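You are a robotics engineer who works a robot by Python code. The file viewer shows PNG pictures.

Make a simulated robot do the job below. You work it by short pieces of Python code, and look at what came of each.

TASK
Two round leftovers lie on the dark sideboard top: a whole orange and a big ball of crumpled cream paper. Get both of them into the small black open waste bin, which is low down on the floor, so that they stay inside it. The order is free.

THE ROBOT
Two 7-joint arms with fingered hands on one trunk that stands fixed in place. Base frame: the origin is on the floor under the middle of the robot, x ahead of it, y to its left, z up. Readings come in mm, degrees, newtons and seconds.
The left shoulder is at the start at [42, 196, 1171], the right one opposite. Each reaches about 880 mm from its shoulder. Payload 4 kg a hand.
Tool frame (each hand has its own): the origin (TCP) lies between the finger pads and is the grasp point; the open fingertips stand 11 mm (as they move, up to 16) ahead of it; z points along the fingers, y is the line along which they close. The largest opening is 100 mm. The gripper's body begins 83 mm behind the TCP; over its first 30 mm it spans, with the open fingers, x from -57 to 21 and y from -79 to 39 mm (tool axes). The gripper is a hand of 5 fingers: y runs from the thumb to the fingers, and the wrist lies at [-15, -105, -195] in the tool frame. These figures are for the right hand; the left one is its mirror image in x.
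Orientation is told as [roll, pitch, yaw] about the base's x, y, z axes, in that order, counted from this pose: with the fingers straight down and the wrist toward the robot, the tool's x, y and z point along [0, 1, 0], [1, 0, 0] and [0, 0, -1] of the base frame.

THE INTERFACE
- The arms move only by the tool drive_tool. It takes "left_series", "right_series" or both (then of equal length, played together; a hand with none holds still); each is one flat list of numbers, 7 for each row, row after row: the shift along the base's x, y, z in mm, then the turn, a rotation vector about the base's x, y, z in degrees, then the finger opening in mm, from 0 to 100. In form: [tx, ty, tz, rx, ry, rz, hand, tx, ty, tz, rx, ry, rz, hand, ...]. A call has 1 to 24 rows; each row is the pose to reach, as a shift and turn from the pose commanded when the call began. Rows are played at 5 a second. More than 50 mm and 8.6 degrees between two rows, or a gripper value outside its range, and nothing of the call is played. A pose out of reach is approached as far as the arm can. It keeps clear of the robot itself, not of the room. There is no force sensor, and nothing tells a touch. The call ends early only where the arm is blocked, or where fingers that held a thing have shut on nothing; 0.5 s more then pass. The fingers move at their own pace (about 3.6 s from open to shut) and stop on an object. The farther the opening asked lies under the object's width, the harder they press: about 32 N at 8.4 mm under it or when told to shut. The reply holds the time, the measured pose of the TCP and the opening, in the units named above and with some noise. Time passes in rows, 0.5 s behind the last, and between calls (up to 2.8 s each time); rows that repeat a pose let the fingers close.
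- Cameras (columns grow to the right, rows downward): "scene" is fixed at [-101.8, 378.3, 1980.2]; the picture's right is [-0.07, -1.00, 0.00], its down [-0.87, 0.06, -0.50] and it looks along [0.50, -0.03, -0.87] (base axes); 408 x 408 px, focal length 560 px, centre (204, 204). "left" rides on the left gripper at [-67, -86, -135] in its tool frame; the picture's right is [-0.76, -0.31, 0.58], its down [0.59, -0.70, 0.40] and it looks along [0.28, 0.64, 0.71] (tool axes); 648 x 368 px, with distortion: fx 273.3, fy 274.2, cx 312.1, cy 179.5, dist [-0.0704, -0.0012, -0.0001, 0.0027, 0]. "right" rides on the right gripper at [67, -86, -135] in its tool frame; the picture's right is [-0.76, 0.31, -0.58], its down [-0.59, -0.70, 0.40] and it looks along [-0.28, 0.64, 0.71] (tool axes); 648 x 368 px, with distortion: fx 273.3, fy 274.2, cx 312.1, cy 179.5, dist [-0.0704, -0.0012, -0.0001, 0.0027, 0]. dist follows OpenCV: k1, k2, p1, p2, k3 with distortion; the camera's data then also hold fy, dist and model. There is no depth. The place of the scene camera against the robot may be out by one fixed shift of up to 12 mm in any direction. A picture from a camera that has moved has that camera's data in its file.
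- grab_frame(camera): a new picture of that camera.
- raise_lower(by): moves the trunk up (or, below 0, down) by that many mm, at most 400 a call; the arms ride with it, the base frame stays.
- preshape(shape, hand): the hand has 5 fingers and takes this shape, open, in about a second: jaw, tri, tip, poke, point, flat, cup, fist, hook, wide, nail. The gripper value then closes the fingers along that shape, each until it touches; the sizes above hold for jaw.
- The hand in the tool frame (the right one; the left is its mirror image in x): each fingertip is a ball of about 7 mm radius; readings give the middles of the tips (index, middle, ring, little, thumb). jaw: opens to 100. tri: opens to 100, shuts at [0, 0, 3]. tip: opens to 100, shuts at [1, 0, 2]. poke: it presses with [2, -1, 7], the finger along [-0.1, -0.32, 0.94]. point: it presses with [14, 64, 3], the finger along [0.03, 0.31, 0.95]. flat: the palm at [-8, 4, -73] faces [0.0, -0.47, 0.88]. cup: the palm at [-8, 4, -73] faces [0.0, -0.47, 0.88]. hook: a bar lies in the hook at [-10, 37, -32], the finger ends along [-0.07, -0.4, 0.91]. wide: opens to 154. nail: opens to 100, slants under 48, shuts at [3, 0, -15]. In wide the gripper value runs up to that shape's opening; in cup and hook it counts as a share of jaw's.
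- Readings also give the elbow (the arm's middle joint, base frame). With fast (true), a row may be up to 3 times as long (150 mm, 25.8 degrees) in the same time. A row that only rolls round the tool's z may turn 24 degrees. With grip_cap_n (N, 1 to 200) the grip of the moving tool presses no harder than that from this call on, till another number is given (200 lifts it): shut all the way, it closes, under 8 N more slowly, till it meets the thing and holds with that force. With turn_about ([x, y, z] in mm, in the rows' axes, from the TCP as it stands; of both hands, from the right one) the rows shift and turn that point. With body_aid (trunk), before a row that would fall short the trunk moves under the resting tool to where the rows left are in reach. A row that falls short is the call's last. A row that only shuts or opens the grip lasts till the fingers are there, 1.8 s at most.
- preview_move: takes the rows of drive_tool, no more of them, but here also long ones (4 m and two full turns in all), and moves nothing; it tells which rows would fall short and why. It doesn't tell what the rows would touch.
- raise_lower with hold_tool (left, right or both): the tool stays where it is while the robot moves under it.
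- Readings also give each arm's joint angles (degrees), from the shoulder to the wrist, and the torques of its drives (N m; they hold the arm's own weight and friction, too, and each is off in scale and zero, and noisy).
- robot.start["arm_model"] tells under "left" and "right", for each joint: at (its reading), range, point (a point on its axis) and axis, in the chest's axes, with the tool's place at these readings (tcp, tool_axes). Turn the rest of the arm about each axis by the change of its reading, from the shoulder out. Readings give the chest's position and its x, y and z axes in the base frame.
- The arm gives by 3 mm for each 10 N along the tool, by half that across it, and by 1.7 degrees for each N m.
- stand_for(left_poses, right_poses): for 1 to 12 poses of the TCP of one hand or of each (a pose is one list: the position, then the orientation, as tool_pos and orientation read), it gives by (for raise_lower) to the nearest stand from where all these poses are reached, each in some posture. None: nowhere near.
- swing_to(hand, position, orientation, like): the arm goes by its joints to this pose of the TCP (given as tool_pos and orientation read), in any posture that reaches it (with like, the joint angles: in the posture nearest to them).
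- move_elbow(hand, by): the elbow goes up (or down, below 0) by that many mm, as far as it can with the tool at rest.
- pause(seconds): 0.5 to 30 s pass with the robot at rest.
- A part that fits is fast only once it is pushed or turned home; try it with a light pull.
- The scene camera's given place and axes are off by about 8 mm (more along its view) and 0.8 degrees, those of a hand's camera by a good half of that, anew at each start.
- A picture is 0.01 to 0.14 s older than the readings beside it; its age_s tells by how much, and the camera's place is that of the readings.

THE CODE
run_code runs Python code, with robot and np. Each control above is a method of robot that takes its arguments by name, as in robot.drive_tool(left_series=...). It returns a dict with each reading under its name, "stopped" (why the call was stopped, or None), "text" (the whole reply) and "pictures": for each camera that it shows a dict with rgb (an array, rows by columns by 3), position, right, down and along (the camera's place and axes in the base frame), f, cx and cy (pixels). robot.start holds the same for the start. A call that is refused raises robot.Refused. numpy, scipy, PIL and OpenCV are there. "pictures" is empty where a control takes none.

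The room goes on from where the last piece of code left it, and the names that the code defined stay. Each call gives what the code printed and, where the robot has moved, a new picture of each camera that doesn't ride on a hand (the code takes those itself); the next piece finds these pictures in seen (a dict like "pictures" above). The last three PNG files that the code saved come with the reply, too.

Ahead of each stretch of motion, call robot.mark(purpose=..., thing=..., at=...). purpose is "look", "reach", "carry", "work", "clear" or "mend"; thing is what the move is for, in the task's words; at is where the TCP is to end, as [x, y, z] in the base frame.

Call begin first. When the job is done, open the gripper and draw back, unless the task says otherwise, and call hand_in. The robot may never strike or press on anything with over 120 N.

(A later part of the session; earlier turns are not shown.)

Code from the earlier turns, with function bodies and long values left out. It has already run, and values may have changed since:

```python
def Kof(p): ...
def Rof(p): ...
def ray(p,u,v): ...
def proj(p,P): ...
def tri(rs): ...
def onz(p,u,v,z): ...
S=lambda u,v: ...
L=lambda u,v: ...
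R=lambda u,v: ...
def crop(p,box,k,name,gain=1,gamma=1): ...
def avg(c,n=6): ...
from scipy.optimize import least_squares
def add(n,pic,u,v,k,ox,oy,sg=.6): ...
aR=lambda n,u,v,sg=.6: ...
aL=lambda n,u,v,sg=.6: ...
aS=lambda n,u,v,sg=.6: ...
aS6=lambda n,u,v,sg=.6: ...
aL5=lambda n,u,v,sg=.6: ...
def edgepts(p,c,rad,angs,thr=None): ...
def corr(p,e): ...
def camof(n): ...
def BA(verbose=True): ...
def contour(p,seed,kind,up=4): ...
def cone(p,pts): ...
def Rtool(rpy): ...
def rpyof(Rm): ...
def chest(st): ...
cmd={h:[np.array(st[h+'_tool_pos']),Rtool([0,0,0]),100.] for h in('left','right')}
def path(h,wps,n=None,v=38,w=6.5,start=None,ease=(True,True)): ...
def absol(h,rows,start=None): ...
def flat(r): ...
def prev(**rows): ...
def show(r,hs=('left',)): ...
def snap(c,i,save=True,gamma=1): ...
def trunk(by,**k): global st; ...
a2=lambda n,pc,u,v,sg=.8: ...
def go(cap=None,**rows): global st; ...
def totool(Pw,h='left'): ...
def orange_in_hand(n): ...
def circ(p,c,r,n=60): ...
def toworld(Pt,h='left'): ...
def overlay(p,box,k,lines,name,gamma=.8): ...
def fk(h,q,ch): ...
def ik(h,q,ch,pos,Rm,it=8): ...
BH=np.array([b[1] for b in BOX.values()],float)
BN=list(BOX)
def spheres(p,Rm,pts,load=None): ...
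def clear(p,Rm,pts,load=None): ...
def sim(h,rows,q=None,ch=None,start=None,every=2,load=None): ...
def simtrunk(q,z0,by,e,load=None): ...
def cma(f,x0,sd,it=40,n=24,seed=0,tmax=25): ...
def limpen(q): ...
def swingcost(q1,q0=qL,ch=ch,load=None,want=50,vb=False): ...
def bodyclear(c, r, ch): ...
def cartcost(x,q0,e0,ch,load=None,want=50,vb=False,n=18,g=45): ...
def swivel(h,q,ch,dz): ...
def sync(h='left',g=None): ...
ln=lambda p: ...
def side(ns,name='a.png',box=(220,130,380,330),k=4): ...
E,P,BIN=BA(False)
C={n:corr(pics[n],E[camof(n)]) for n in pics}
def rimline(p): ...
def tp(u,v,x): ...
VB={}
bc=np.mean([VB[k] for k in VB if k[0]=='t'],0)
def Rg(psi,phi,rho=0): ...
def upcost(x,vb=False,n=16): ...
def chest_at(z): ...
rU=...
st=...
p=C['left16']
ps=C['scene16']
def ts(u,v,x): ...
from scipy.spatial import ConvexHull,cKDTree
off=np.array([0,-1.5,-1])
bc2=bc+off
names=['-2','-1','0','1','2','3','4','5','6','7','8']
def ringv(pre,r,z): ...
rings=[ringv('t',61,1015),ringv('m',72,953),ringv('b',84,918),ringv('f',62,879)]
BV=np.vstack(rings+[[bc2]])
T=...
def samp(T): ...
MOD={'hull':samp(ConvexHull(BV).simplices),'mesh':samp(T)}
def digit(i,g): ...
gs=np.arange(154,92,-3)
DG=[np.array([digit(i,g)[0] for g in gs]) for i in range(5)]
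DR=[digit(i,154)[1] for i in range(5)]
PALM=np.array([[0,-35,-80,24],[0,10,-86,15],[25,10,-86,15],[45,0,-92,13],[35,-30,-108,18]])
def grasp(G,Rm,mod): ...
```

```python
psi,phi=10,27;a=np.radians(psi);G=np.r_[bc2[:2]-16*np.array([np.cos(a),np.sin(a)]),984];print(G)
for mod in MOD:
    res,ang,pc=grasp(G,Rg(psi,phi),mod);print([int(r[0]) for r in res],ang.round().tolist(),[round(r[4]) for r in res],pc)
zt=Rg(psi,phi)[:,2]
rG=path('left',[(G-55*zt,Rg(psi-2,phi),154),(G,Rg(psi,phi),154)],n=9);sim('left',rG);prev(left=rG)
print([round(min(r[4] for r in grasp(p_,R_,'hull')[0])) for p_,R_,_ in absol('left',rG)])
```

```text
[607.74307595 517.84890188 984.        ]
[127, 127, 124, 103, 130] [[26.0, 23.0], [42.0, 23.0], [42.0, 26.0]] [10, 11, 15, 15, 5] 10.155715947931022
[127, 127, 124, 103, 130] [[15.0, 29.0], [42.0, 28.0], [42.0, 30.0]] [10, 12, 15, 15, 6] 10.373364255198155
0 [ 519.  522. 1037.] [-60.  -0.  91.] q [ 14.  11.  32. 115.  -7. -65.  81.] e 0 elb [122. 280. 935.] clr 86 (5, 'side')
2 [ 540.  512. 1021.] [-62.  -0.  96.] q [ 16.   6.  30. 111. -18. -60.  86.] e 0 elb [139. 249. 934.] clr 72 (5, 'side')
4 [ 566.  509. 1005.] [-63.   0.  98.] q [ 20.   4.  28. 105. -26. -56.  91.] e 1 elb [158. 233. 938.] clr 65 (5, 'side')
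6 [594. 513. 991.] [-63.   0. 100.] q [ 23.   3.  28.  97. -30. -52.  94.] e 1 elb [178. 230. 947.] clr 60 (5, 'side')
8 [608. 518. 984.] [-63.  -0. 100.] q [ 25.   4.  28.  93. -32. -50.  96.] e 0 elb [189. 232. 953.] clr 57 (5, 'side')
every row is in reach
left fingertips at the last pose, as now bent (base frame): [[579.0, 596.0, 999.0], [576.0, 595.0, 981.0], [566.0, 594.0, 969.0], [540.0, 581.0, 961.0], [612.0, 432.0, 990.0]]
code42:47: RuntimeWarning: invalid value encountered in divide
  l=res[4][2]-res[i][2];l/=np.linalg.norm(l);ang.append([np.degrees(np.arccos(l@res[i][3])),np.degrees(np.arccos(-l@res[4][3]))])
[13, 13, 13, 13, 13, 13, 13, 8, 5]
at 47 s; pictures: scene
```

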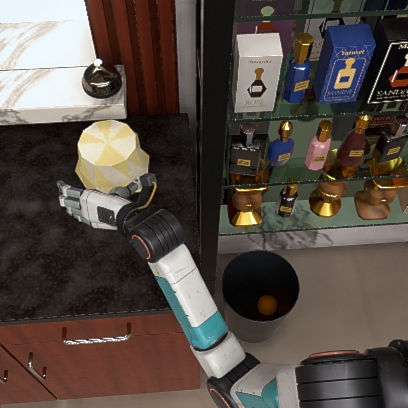

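```python
robot.mark(purpose='reach',thing='ball of crumpled cream paper',at=[round(float(x)) for x in G])
cl=rG[-1:].copy();cl[:,6]=70
go(cap=12,left=np.vstack([rG,cl]))
def wire(p,Vs=None):
    Vs=BV if Vs is None else Vs
    return [(proj(p,np.vstack([Vs[11*r:11*r+11],Vs[11*r]])),'blue') for r in (0,2)]+[(circ(p,t,7),'lime') for t in toworld(st['left_fingertips'])]
p=snap('left',17,False);overlay(p,(150,60,520,368),3,wire(p),'a.png',1.2)
ps=corr(avg('scene'),E['scene']);overlay(ps,(50,90,230,290),6,wire(ps),'b.png',1)
```

```text
t 50.3 stopped None chest [9.7, -0.2, 1256.5] [0.9994, 0.0002, -0.0349] [-454.0, 293.0]
left {'tool_pos': [607.8, 517.4, 984.3], 'orientation': [-62.9, 0.0, 100.3], 'finger_gap': 132.3, 'shape': 'wide', 'fingertips': [[-6.5, 71.3, -9.9], [11.0, 73.6, -5.8], [27.2, 70.3, -6.6], [42.7, 63.5, -26.5], [-0.4, -74.4, -6.9]], 'joint angles': [21.6, 11.7, 19.4, 93.2, -30.5, -55.1, 106.5], 'joint torques': [13.44, 8.04, 1.17, 4.93, -0.38, 1.18, 0.14], 'elbow': [171.1, 276.7, 950.8]}
at 50 s; pictures: scene, a.png, b.png
```

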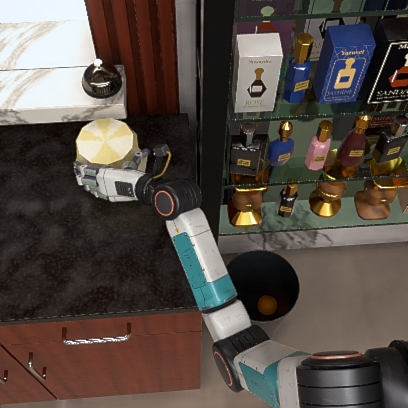

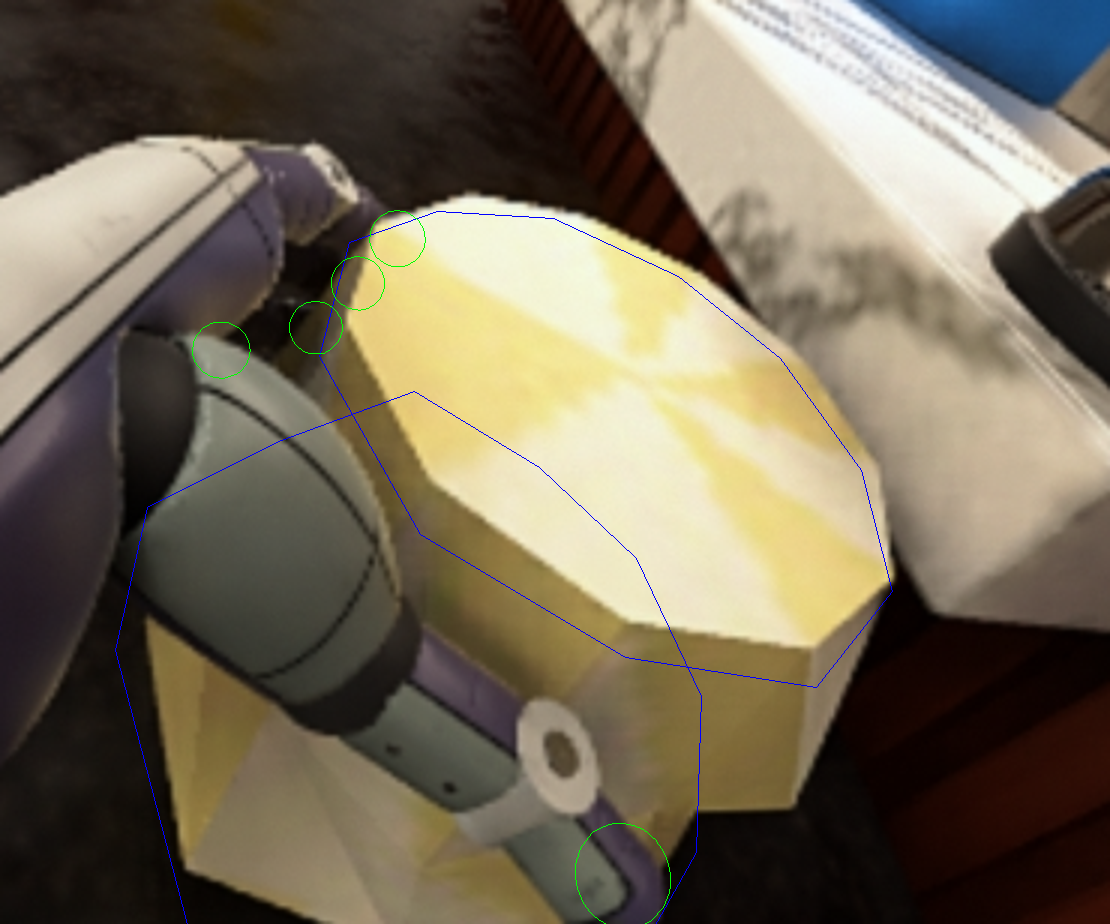

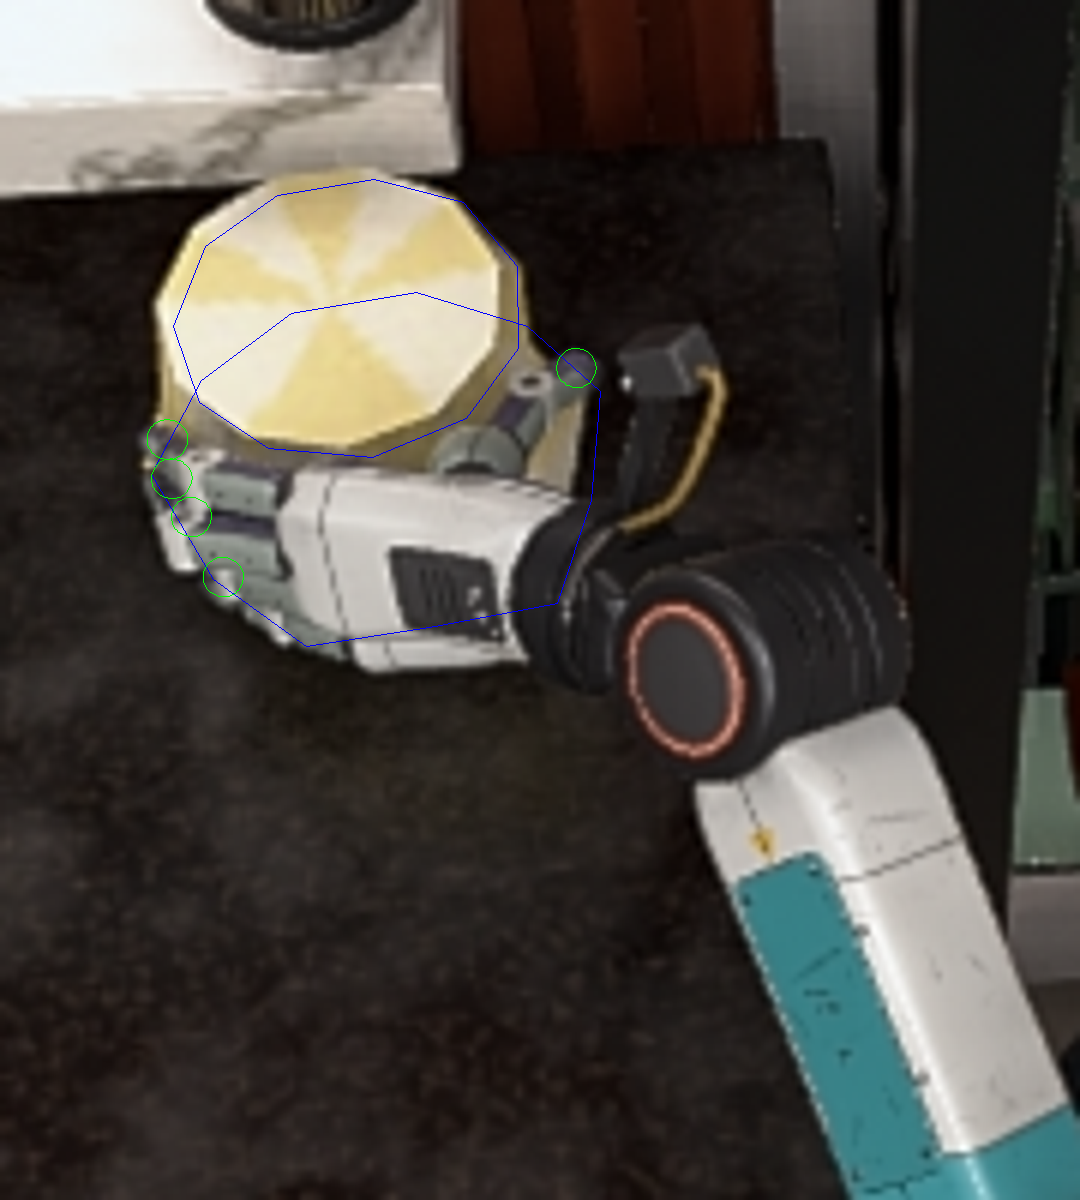

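```python
robot.mark(purpose='carry',thing='ball of crumpled cream paper',at=[550,130,350])
rl=path('left',[(G+[-22,-3,12],Rg(10,27),70),(G+[-65,-12,42],Rg(6,27),70)],n=8)
go(left=rl)
snap('left',18,False);side(['left17','left18'],box=(180,80,490,368),k=2)
crop(avg('scene'),(50,90,230,290),5,'b.png')
```

```text
t 51.7 stopped stopped in row 5 (left hand): the held thing left the tool; the commanded pose is now the measured one chest [10.7, 0.7, 1257.2] [0.9994, 0.0, -0.035] [-454.0, 292.0]
left {'tool_pos': [566.5, 509.4, 1008.7], 'orientation': [-62.7, 0.0, 99.4], 'finger_gap': 112.1, 'shape': 'wide', 'fingertips': [[-6.7, 57.6, -1.3], [10.9, 59.3, 2.0], [26.8, 55.8, 0.4], [43.5, 51.8, -19.6], [-0.6, -62.9, 0.2]], 'joint angles': [16.0, 12.4, 20.6, 104.9, -25.2, -61.2, 102.1], 'joint torques': [11.37, 8.98, 2.03, 5.06, -0.73, 1.45, 0.15], 'elbow': [140.2, 279.2, 941.4]}
t: 51.7
left_tool_pos: [566.5, 509.4, 1008.7]
left_orientation: [-62.7, 0.0, 99.4]
left_finger_gap: 112.1
left_shape: wide
left_fingertips: [[-6.7, 57.6, -1.3], [10.9, 59.3, 2.0], [26.8, 55.8, 0.4], [43.5, 51.8, -19.6], [-0.6, -62.9, 0.2]]
left_joint angles: [16.0, 12.4, 20.6, 104.9, -25.2, -61.2, 102.1]
left_joint torques: [11.37, 8.98, 2.03, 5.06, -0.73, 1.45, 0.15]
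left_elbow: [140.2, 279.2, 941.4]
right_tool_pos: [420.8, -113.7, 1285.7]
right_orientation: [0.2, 0.1, 30.0]
right_finger_gap: 100.0
right_shape: jaw
right_fingertips: [[5.7, 55.4, 0.0], [-11.1, 57.4, 4.1], [-28.0, 56.8, 0.1], [-43.8, 53.0, -20.6], [-0.3, -57.7, 3.1]]
right_joint angles: [91.7, 44.1, -44.8, 120.6, -93.7, 102.6, -137.8]
right_joint torques: [19.98, 0.2, 4.65, -1.86, -0.5, -0.93, 0.06]
right_elbow: [290.0, -423.4, 1276.9]
left joints allow a turn about the tool's z of: [340.0, -220.0]
trunk travel left (down, up): [-454.0, 292.0]
chest position: [10.7, 0.7, 1257.2]
chest axes: [[0.9994, 0.0, -0.035], [0.0, 1.0, -0.0001], [0.035, 0.0001, 0.9994]]
stopped in row 5 (left hand): the held thing left the tool; the commanded pose is now the measured one
at 52 s; pictures: scene, a.png, b.png
```

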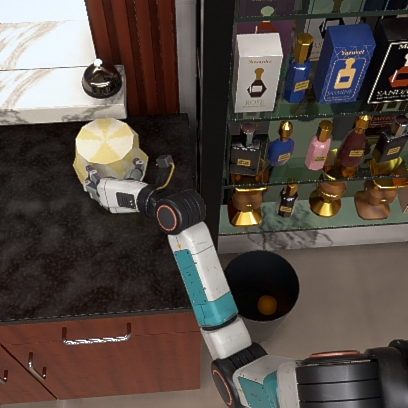

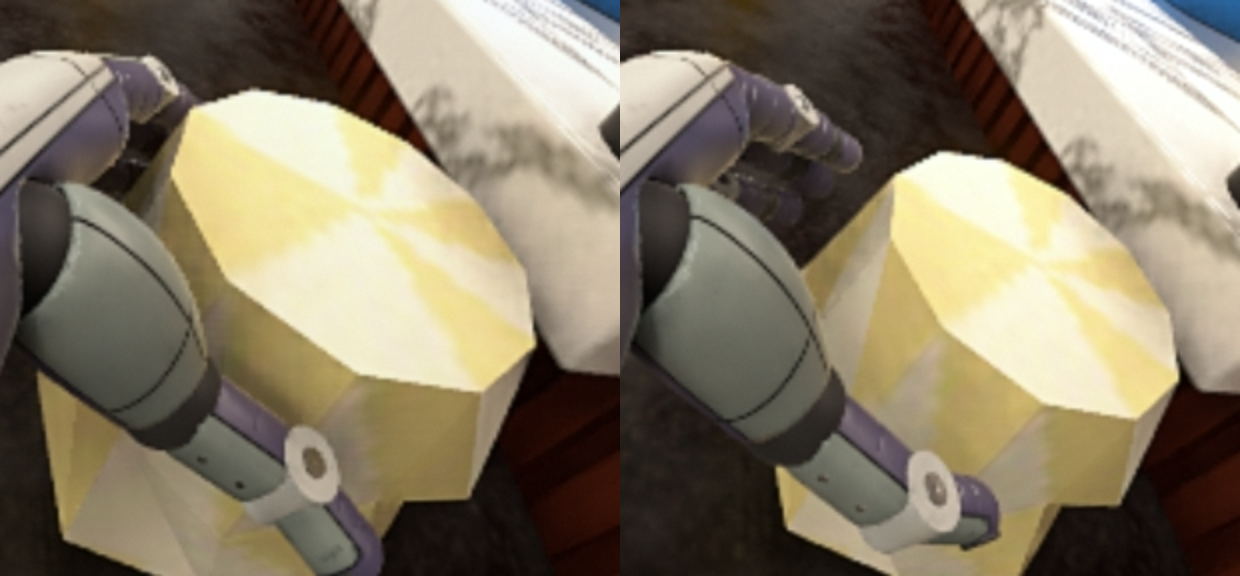

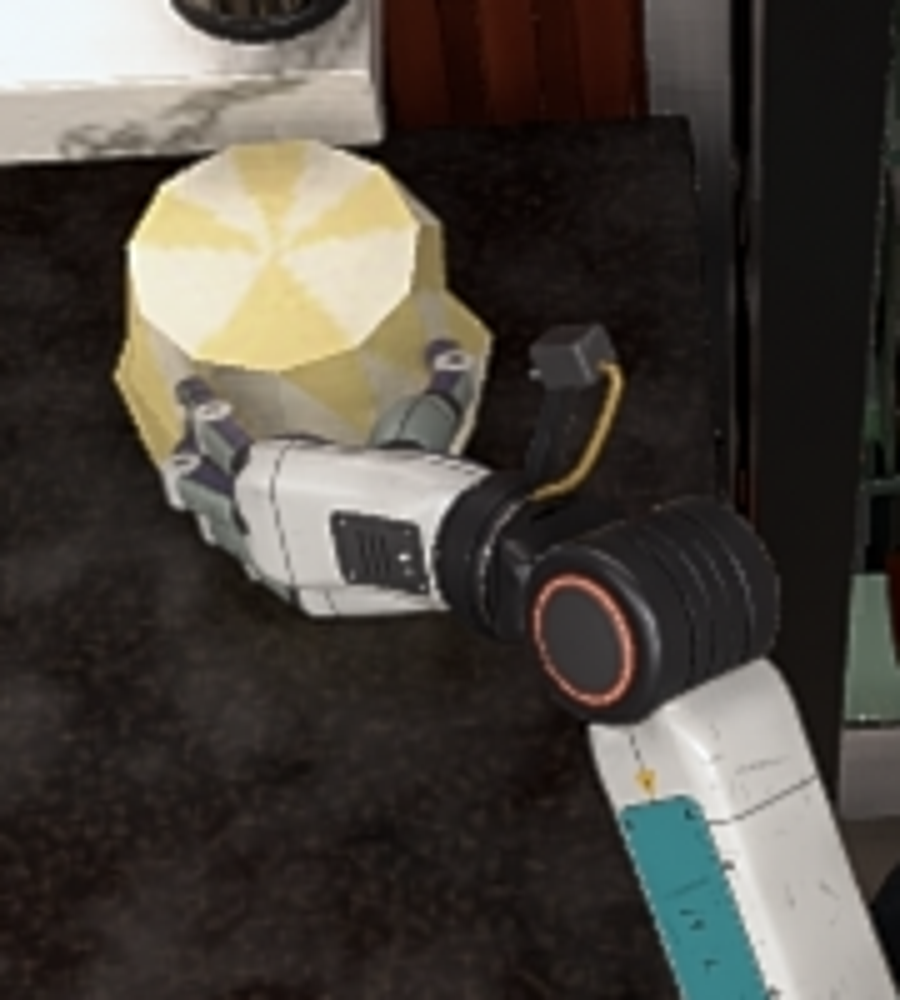

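```python
sync(g=112.)
pl=corr(avg('left'),E['left']);ps=corr(avg('scene'),E['scene']);C['left19']=pl;C['scene19']=ps
crop(pl,(260,130,480,368),5,'a.png',gamma=1.6)
crop(ps,(65,110,155,200),12,'b.png',gamma=1.6)
p=pl
for n,u,v,x in (('pip side',540,263,-14),('dip',566,297,-6),('tip',586,314,-6),('thumb dip',675,647,-9)):print(n,tp(u,v,x))
```

```text
pip side [-14.  48. -38.]
dip [ -6.  58. -13.]
tip [-6. 56. -2.]
thumb dip [ -9. -65. -29.]
at 52 s; pictures: a.png, b.png
```

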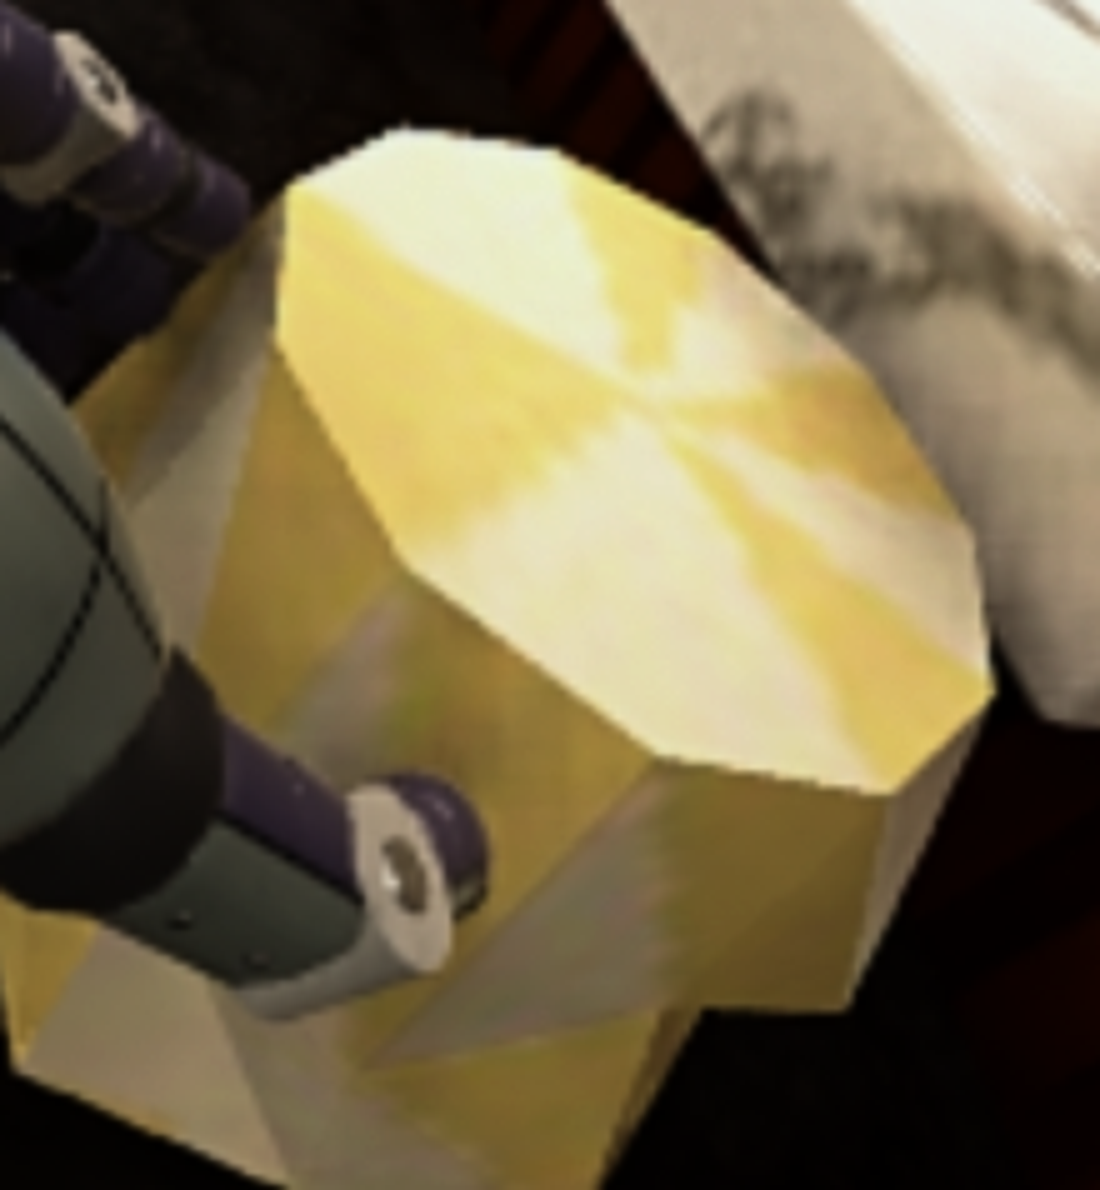

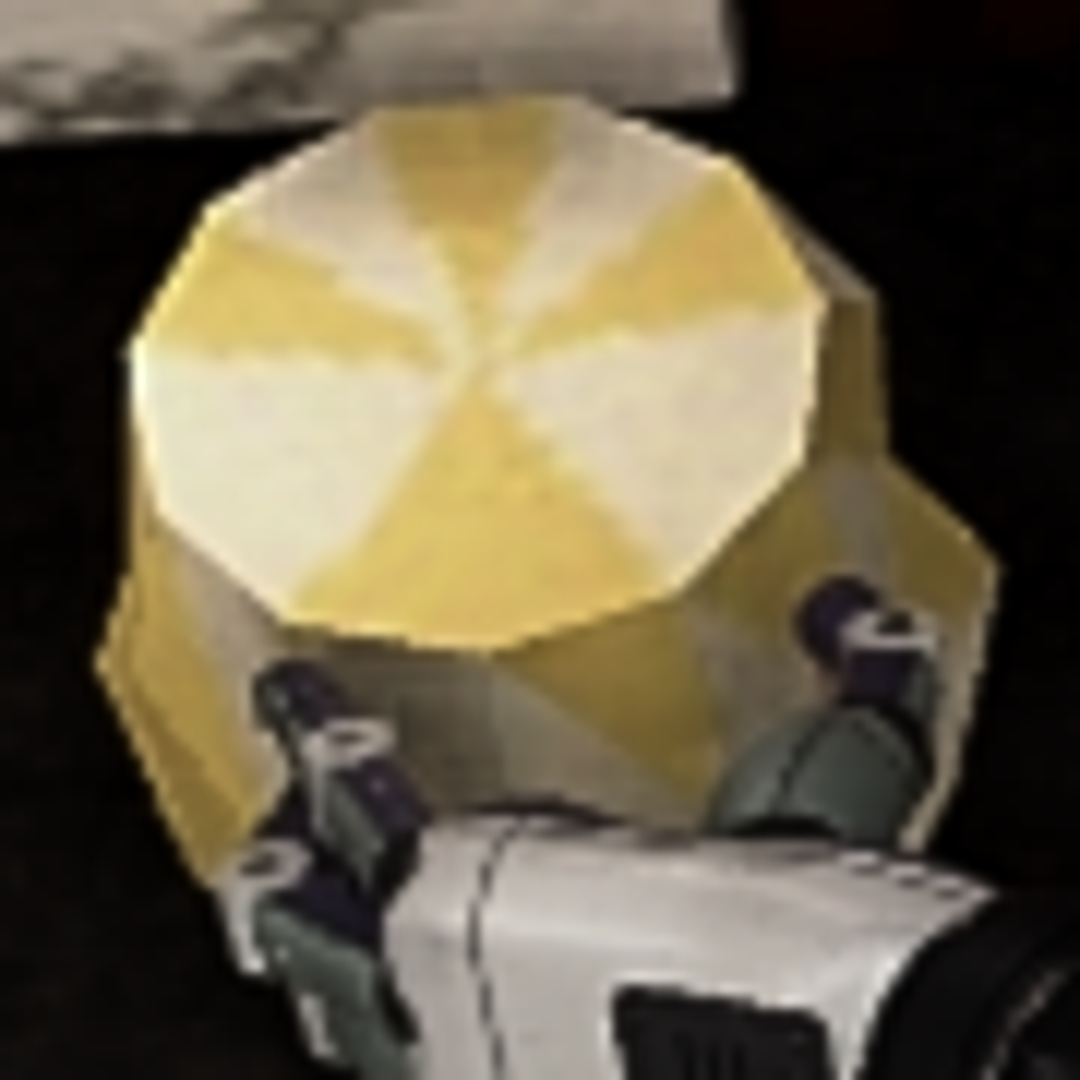

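```python
TL={'t1':((400,558),(683,590)),'t2':((275,335),(487,652)),'t3':((287,187),(280,620)),'t4':((400,128),(150,503)),'t5':((555,148),(127,350)),'t6':((715,235),(207,205)),'t7':((865,368),(365,110)),'t8':((973,535),(565,95)),'t-2':((995,692),(735,160)),'t-1':((885,795),(827,297)),'t0':((655,753),(807,457))}
T2={}
for n,(a,b) in TL.items():
    ra=ray(pl,a[0]/5+259.5,a[1]/5+129.5);rb=ray(ps,b[0]/12+64.5,b[1]/12+109.5);t=tri([ra,rb]);T2[n]=t[0];print(n,t,onz(pl,a[0]/5+259.5,a[1]/5+129.5,1015.3))
tc=np.mean(list(T2.values()),0);print(tc)
for k,v in T2.items():d=v-tc;print(k,round(np.degrees(np.arctan2(d[1],d[0])),1),round(np.hypot(*d[:2]),1))
```

```text
t1 (array([ 577.2,  491.6, 1017.5]), [0.0, 0.0]) [ 578.9  493.3 1015.3]
t2 (array([ 567.8,  525.3, 1016.4]), [0.4, 0.4]) [ 569.   526.7 1015.3]
t3 (array([ 578.3,  561.2, 1013.8]), [0.0, 0.0]) [ 577.2  559.1 1015.3]
t4 (array([ 604.2,  584.3, 1014.7]), [0.0, 0.0]) [ 603.6  583.3 1015.3]
t5 (array([ 637.3,  589.2, 1015.9]), [0.5, 0.5]) [ 638.9  590.6 1015.3]
t6 (array([ 669.6,  576.3, 1015. ]), [0.7, 0.7]) [ 670.2  576.1 1015.3]
t7 (array([ 690.6,  548.3, 1014.2]), [1.2, 1.2]) [ 690.5  547.  1015.3]
t8 (array([ 691.3,  512.1, 1014.5]), [1.3, 1.3]) [ 691.5  510.9 1015.3]
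t-2 (array([ 672.6,  481.8, 1015.7]), [0.6, 0.6]) [ 673.9  481.7 1015.3]
t-1 (array([ 640.9,  466.1, 1015.1]), [0.3, 0.3]) [ 640.9  465.8 1015.3]
t0 (array([ 605.8,  470. , 1015.5]), [0.3, 0.3]) [ 606.4  470.1 1015.3]
[ 630.50909091  527.83636364 1015.3       ]
t1 -145.8 64.5
t2 -177.7 62.8
t3 147.4 62.0
t4 115.0 62.3
t5 83.7 61.7
t6 51.1 62.3
t7 18.8 63.5
t8 -14.5 62.8
t-2 -47.6 62.4
t-1 -80.4 62.6
t0 -113.1 62.9
at 52 s; pictures: none, as the robot has not moved
```

```python
def onx(p,u,v,x):
    o,d=ray(p,u,v);return (o+d*(x-o[0])/d[0]).round(0)
print([onx(C['right0'],u/4-.5,v/4-.5,581) for u,v in((140,10),(236,570),(350,1020))],[onx(C['scene0'],u/4+149.5,v/4-.5,581) for u,v in((217,10),(212,500),(200,10))])
RT=Rtool([0,0,83.5]);GT=tc-2.5*RT[:,0];GT[2]=1003.5;print(GT)
rl=path('left',[([568,511,1042],Rg(6,40),150),([610,522,1060],Rg(-2,71),150),(GT+[0,0,38],RT,150)],n=13);rl[:,6]=150
print(np.linalg.norm(np.diff(rl[:,3:6],axis=0),axis=1).max())
q,e,_=sim('left',rl);r2=path('left',[(GT,RT,140)],n=4,start=e);sim('left',r2,q,None,e)
prev(left=np.vstack([rl,rl[-1]+[0,0,-38,0,0,0,0]]))
```

```text
[array([ 581.,  327., 1133.]), array([581., 326., 914.]), array([581., 337.,  73.])] [array([ 581.,  325., 1402.]), array([ 581.,  324., 1111.]), array([ 581.,  331., 1403.])]
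[ 632.99302055  527.5533556  1003.5       ]
5.836455305356904
0 [ 567.  510. 1015.] [-61.   0.  99.] q [ 17.  13.  20. 106. -24. -64. 100.] e 0 elb [144. 286. 944.] clr 64 (5, 'side')
2 [ 568.  511. 1041.] [-51.   0.  96.] q [ 23.  18.  19. 106. -18. -78.  90.] e 0 elb [174. 312. 965.] clr 79 (11, 'post')
4 [ 577.  514. 1052.] [-40.  -0.  93.] q [ 31.  22.  15. 101. -15. -89.  81.] e 0 elb [207. 333. 994.] clr 68 (11, 'post')
6 [ 595.  519. 1058.] [-28.  -0.  90.] q [ 40.  25.  10.  90. -14. -96.  74.] e 0 elb [ 243.  348. 1032.] clr 64 (10, 'post')
8 [ 613.  523. 1060.] [-17.   0.  88.] q [ 49.  27.   5.  77. -14. -99.  68.] e 0 elb [ 275.  354. 1073.] clr 41 (10, 'post')
10 [ 626.  526. 1050.] [-6.  0. 85.] q [ 58.  27.  -1.  62. -16. -99.  62.] e 0 elb [ 302.  351. 1112.] clr 34 (10, 'post')
12 [ 633.  528. 1042.] [-0.  0. 83.] q [ 63.  26.  -5.  52. -17. -98.  60.] e 0 elb [ 315.  345. 1133.] clr 30 (14, 'bell')
0 [ 633.  528. 1035.] [-0.  0. 83.] q [ 62.  26.  -4.  52. -17. -97.  60.] e 0 elb [ 315.  345. 1131.] clr 30 (14, 'bell')
2 [ 633.  528. 1009.] [ 0.  0. 83.] q [ 60.  26.  -4.  51. -17. -95.  62.] e 0 elb [ 310.  343. 1120.] clr 19 (11, 'bell')
3 [ 633.  528. 1004.] [ 0.  0. 83.] q [ 60.  26.  -4.  51. -17. -94.  62.] e 0 elb [ 309.  343. 1118.] clr 19 (11, 'bell')
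every row is in reach
left fingertips at the last pose, as now bent (base frame): [[644.0, 571.0, 1000.0], [627.0, 571.0, 999.0], [611.0, 574.0, 1002.0], [596.0, 580.0, 1020.0], [628.0, 482.0, 1000.0]]
at 52 s; pictures: scene
```

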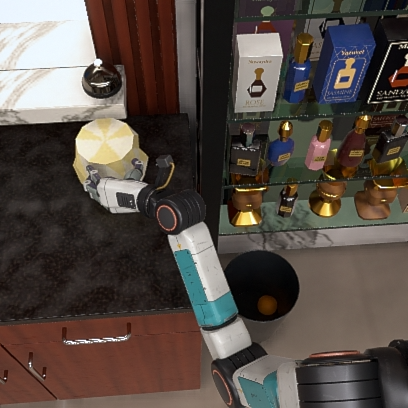

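```python
BH[BN.index('post'),1]=328;BH[BN.index('rack'),1]=328
robot.mark(purpose='mend',thing='ball of crumpled cream paper',at=[633,528,1003])
go(left=rl)
def ringline(p,dz=0): 
    A=np.array([T2[k] for k in T2]);return proj(p,np.vstack([A,A[0]])+[0,0,dz])
def tipl(p): return [(circ(p,t,7),'lime') for t in toworld(st['left_fingertips'])]
p=snap('left',20,False);overlay(p,(150,60,520,368),3,[(ringline(p),'blue')]+tipl(p),'a.png',1.2)
ps=corr(avg('scene'),E['scene']);overlay(ps,(50,30,230,230),6,[(ringline(ps),'blue')]+tipl(ps),'b.png',1)
```

```text
t 55.5 stopped None chest [10.9, 0.6, 1256.7] [0.9994, 0.0001, -0.0353] [-454.0, 292.0]
left {'tool_pos': [634.1, 528.6, 1040.6], 'orientation': [0.0, 0.2, 83.5], 'finger_gap': 148.6, 'shape': 'wide', 'fingertips': [[-6.1, 81.3, -17.3], [10.7, 81.6, -13.7], [27.1, 81.8, -16.5], [46.9, 74.8, -41.6], [0.2, -82.7, -13.0]], 'joint angles': [63.2, 25.9, -3.8, 52.0, -17.5, -97.9, 59.6], 'joint torques': [20.78, 7.35, 2.97, 4.49, -0.71, 0.5, 0.23], 'elbow': [314.0, 341.8, 1134.0]}
at 56 s; pictures: scene, a.png, b.png
```

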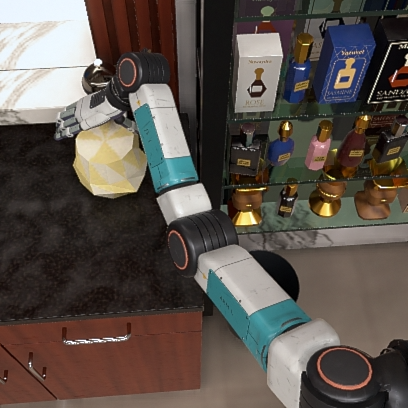

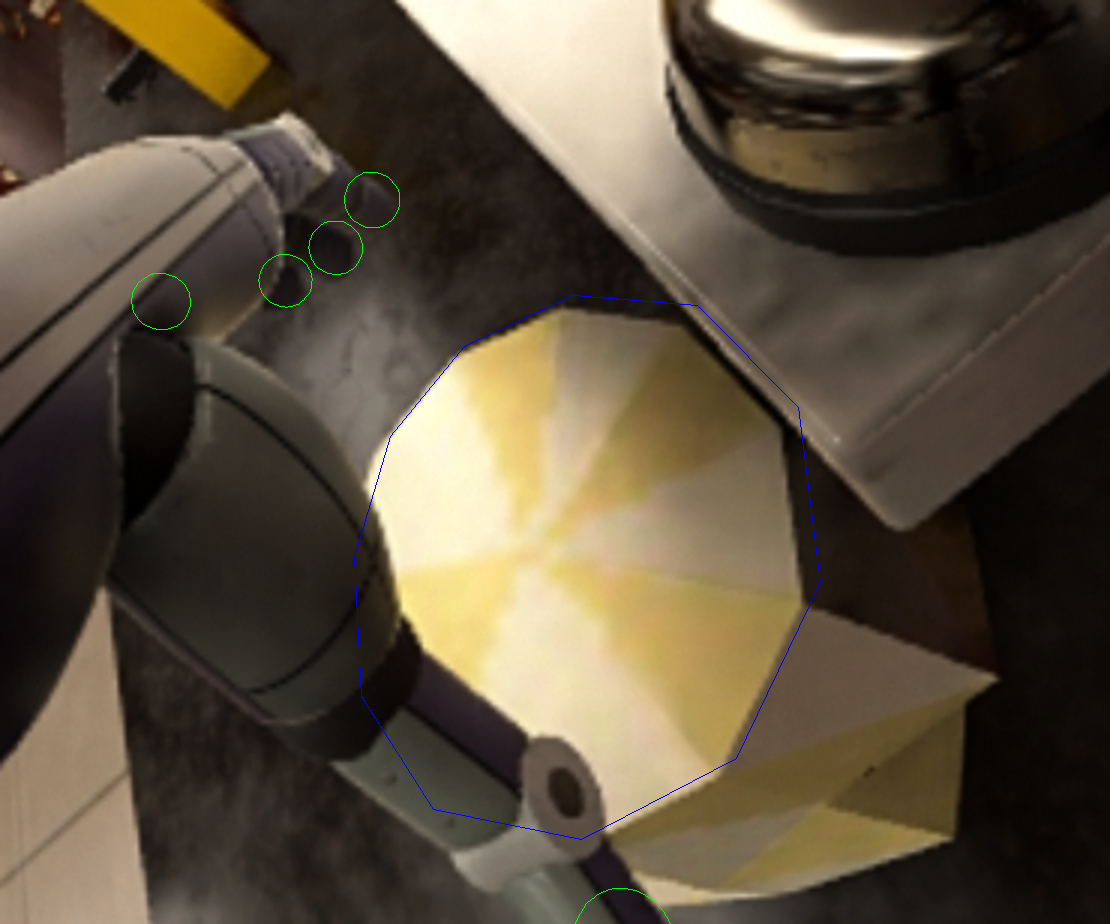

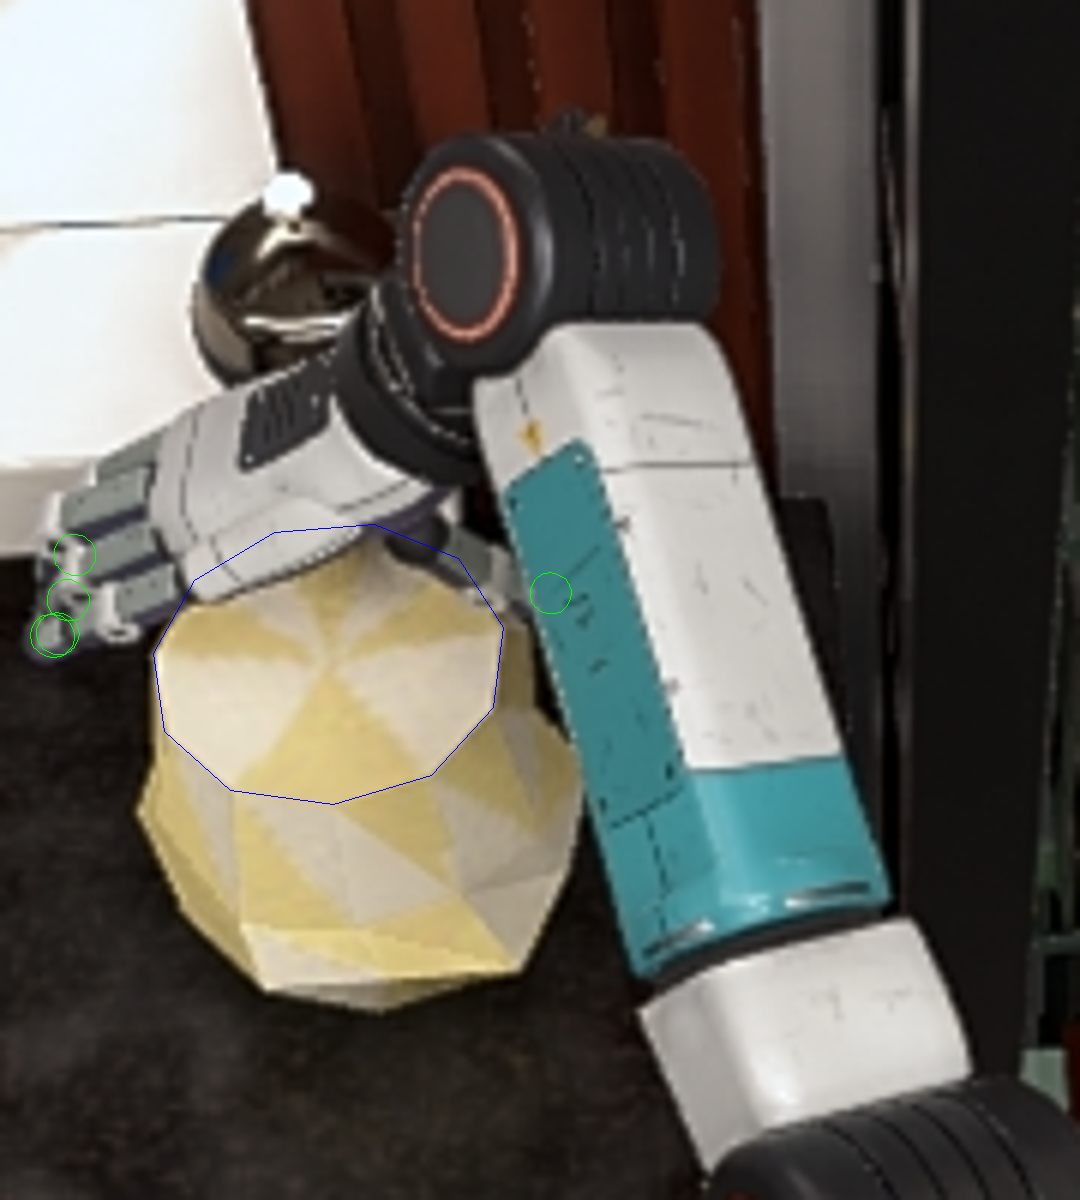

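```python
L20={'t5':(388,440),'t6':(462,350),'t7':(560,307),'t8':(680,323),'t-2':(782,428),'t-1':(805,607),'t0':(728,770)}
order=['t5','t6','t7','t8','t-2','t-1','t0','t1','t2','t3','t4']
def poly(x): 
    a=np.radians(x[4]-np.arange(11)*360/11);return np.c_[x[0]+x[3]*np.cos(a),x[1]+x[3]*np.sin(a),x[2]+0*a]
def f(x):
    Q=dict(zip(order,poly(x)));e=np.r_[x[5:11]];a=corr(C['left19'],e);b=corr(C['left20'],e);r=[]
    for n in TL:r+=list(proj(a,Q[n])[0]-(np.array(TL[n][0])/5+[259.5,129.5]))+list((proj(C['scene19'],Q[n]+x[11:14])[0]-(np.array(TL[n][1])/12+[64.5,109.5]))*2)
    for n in L20:r+=list(proj(b,Q[n])[0]-(np.array(L20[n])/3+[149.5,59.5]))
    return np.r_[np.array(r)/2,e/[2,2,2.5,.2,.2,.2],x[11:14]/3]
so=least_squares(f,np.r_[630,528,1015,62,83.5,np.zeros(9)]);print(so.x.round(1),so.cost)
for n in L20:print(n,tri([ray(C['left19'],*(np.array(TL[n][0])/5+[259.5,129.5])),ray(C['left20'],*(np.array(L20[n])/3+[149.5,59.5]))]))
print(cmd['left'][0])
```

```text
[ 637.5  535.6 1016.2   61.2   93.8    5.    -0.7   -2.6    1.3   -0.1
    0.7   -4.6   -6.6   -4.2] 1095.841878707918
t5 (array([ 615. ,  562.1, 1034.9]), [2.1, 2.1])
t6 (array([ 645.7,  558.9, 1035.4]), [7.7, 7.7])
t7 (array([ 670.5,  542.8, 1034. ]), [12.3, 12.3])
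t8 (array([ 686.7,  521.2, 1025.9]), [14.9, 14.9])
t-2 (array([ 687.4,  498.8, 1011.6]), [12.3, 12.3])
t-1 (array([666.2, 480.7, 996.9]), [4.7, 4.7])
t0 (array([629.3, 476.3, 992.4]), [6.3, 6.3])
[ 632.99302055  527.5533556  1041.5       ]
at 56 s; pictures: none, as the robot has not moved
```

```python
pr={n:(proj(C['left20'],T2[n])[0]-[149.5,59.5])*3 for n in T2}
L20={min(pr,key=lambda n:np.linalg.norm(pr[n]-q)):q for q in L20.values()};print(L20)
so=least_squares(f,np.r_[630,528,1015,62,83.5,np.zeros(9)]);print(so.x.round(1),so.cost)
for n in L20:print(n,tri([ray(C['left19'],*(np.array(TL[n][0])/5+[259.5,129.5])),ray(C['left20'],*(np.array(L20[n])/3+[149.5,59.5]))]))
```

```text
{'t4': (388, 440), 't5': (462, 350), 't6': (560, 307), 't7': (680, 323), 't8': (782, 428), 't-2': (805, 607), 't-1': (728, 770)}
[ 628.2  526.7 1017.9   61.7   83.2   -0.3   -1.3   -0.8    0.    -0.
   -0.    -0.4    0.9    0.3] 8.022293857725764
t4 (array([ 603.5,  583.2, 1015.5]), [0.2, 0.2])
t5 (array([ 636.5,  587.5, 1017.2]), [0.0, 0.0])
t6 (array([ 665.7,  572.4, 1018.5]), [0.7, 0.7])
t7 (array([ 685.2,  543.9, 1018.6]), [0.7, 0.7])
t8 (array([ 686.3,  508.6, 1018.4]), [0.4, 0.4])
t-2 (array([ 668. ,  479.2, 1018.9]), [0.1, 0.1])
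t-1 (array([ 639. ,  465. , 1016.7]), [0.0, 0.0])
at 56 s; pictures: none, as the robot has not moved
```

```python
TOP=poly(so.x);T2=dict(zip(order,TOP))
GT=np.array([630,526,1006.])
rl=path('left',[(GT,RT,142)],n=4);cl=np.repeat(rl[-1:],2,0);cl[:,6]=95
go(cap=10,left=np.vstack([rl,cl]))
p=snap('left',21,False);overlay(p,(150,60,520,368),3,[(ringline(p),'blue')]+tipl(p),'a.png',1.0)
ps=corr(avg('scene'),E['scene']);overlay(ps,(50,60,200,210),7,[(ringline(ps),'blue')],'b.png',1)
```

```text
t 58.1 stopped None chest [10.5, 0.4, 1256.7] [0.9994, 0.0001, -0.0349] [-454.0, 292.0]
left {'tool_pos': [630.2, 526.2, 1007.5], 'orientation': [-0.2, 0.3, 83.6], 'finger_gap': 124.8, 'shape': 'wide', 'fingertips': [[-6.4, 61.1, -2.9], [11.5, 62.9, 1.1], [26.9, 57.9, -0.5], [43.0, 52.9, -20.9], [0.7, -78.1, -9.5]], 'joint angles': [59.3, 25.4, -2.8, 52.7, -17.1, -95.6, 61.4], 'joint torques': [18.97, 7.14, 3.0, 3.72, -0.52, 0.45, 0.04], 'elbow': [309.2, 341.3, 1114.7]}
at 58 s; pictures: scene, a.png, b.png
```

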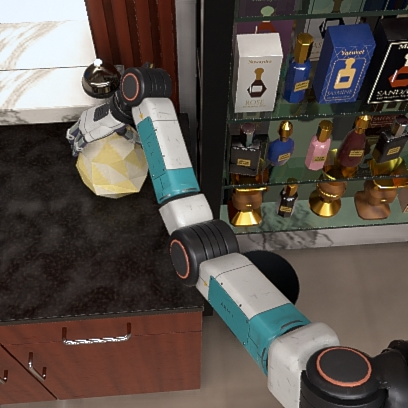

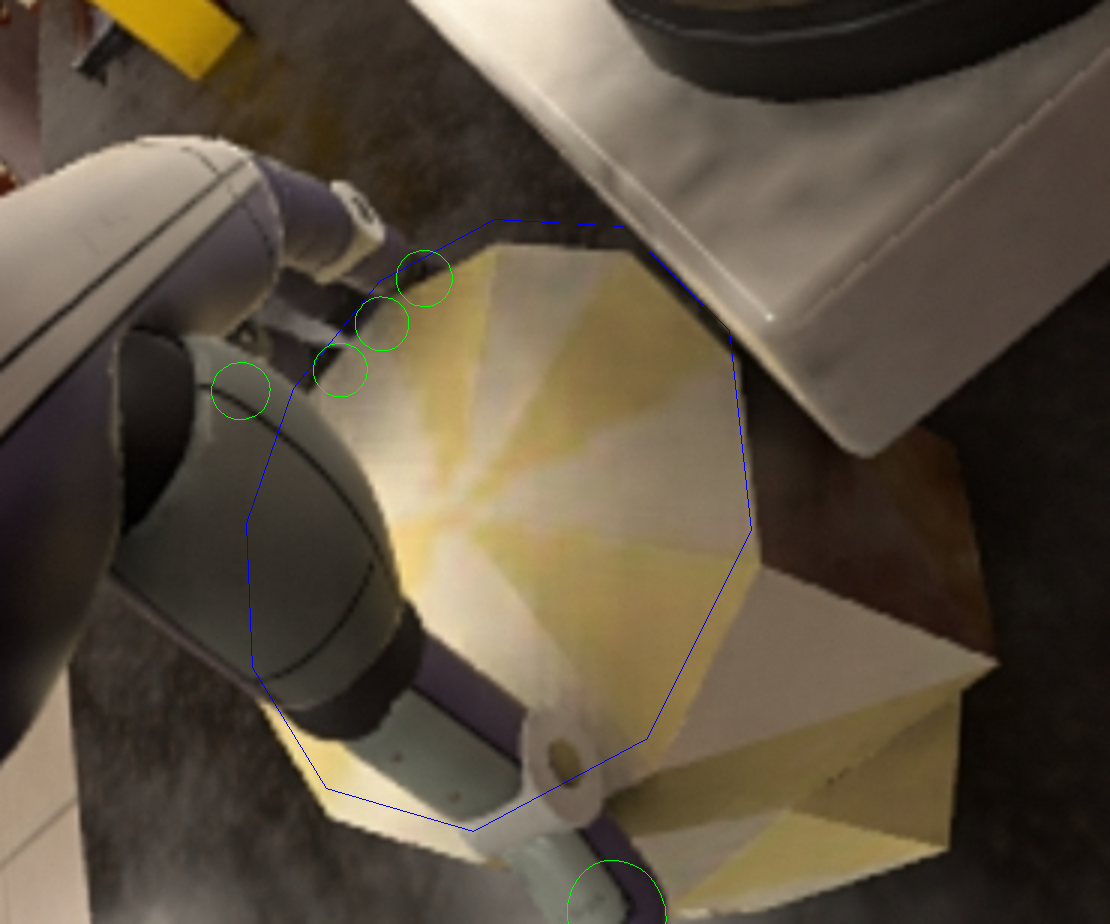

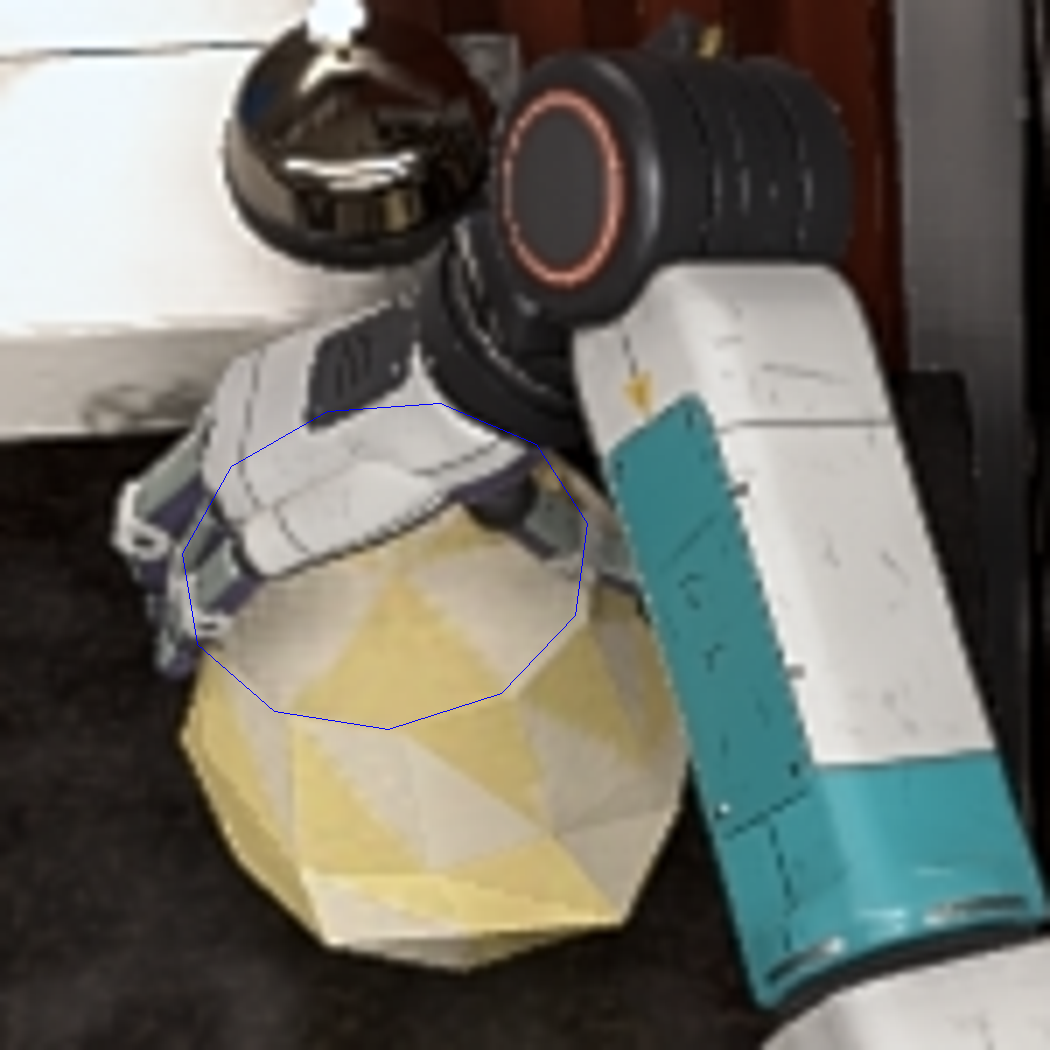

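```python
robot.mark(purpose='carry',thing='ball of crumpled cream paper',at=[560,130,370])
rl=path('left',[(GT+[-4,0,10],RT,95),(GT+[-32,-2,30],RT,95)],n=7)
go(left=rl)
snap('left',22,False);side(['left21','left22'],box=(180,80,490,368),k=2)
crop(avg('scene'),(50,60,200,240),6,'b.png')
```

```text
t 59.8 stopped stopped in row 7 (left hand): the held thing left the tool; the commanded pose is now the measured one chest [10.8, 0.6, 1256.7] [0.9994, 0.0, -0.0352] [-454.0, 293.0]
left {'tool_pos': [598.9, 522.8, 1035.3], 'orientation': [0.0, -0.1, 83.7], 'finger_gap': 104.7, 'shape': 'wide', 'fingertips': [[-6.3, 53.8, 0.8], [10.5, 54.3, 3.3], [27.3, 54.9, -0.4], [43.8, 52.5, -19.4], [-0.1, -62.1, -0.8]], 'joint angles': [54.7, 27.3, -1.0, 66.2, -16.3, -104.1, 58.0], 'joint torques': [20.06, 8.58, 3.48, 4.47, -0.64, 0.51, 0.09], 'elbow': [294.5, 353.5, 1095.9]}
t: 59.8
left_tool_pos: [598.9, 522.8, 1035.3]
left_orientation: [0.0, -0.1, 83.7]
left_finger_gap: 104.7
left_shape: wide
left_fingertips: [[-6.3, 53.8, 0.8], [10.5, 54.3, 3.3], [27.3, 54.9, -0.4], [43.8, 52.5, -19.4], [-0.1, -62.1, -0.8]]
left_joint angles: [54.7, 27.3, -1.0, 66.2, -16.3, -104.1, 58.0]
left_joint torques: [20.06, 8.58, 3.48, 4.47, -0.64, 0.51, 0.09]
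left_elbow: [294.5, 353.5, 1095.9]
right_tool_pos: [420.7, -114.5, 1287.5]
right_orientation: [0.2, 0.1, 30.0]
right_finger_gap: 100.0
right_shape: jaw
right_fingertips: [[5.7, 55.4, 0.0], [-11.1, 57.4, 4.1], [-28.0, 56.8, 0.1], [-43.8, 53.0, -20.6], [-0.3, -57.7, 3.1]]
right_joint angles: [91.7, 44.1, -44.8, 120.5, -93.6, 102.6, -137.8]
right_joint torques: [19.01, 0.13, 4.85, -1.79, -0.64, -1.02, 0.13]
right_elbow: [290.0, -423.4, 1276.9]
left joints allow a turn about the tool's z of: [130.0, -40.0]
trunk travel left (down, up): [-454.0, 293.0]
chest position: [10.8, 0.6, 1256.7]
chest axes: [[0.9994, 0.0, -0.0352], [0.0, 1.0, 0.0], [0.0352, 0.0, 0.9994]]
stopped in row 7 (left hand): the held thing left the tool; the commanded pose is now the measured one
at 60 s; pictures: scene, a.png, b.png
```

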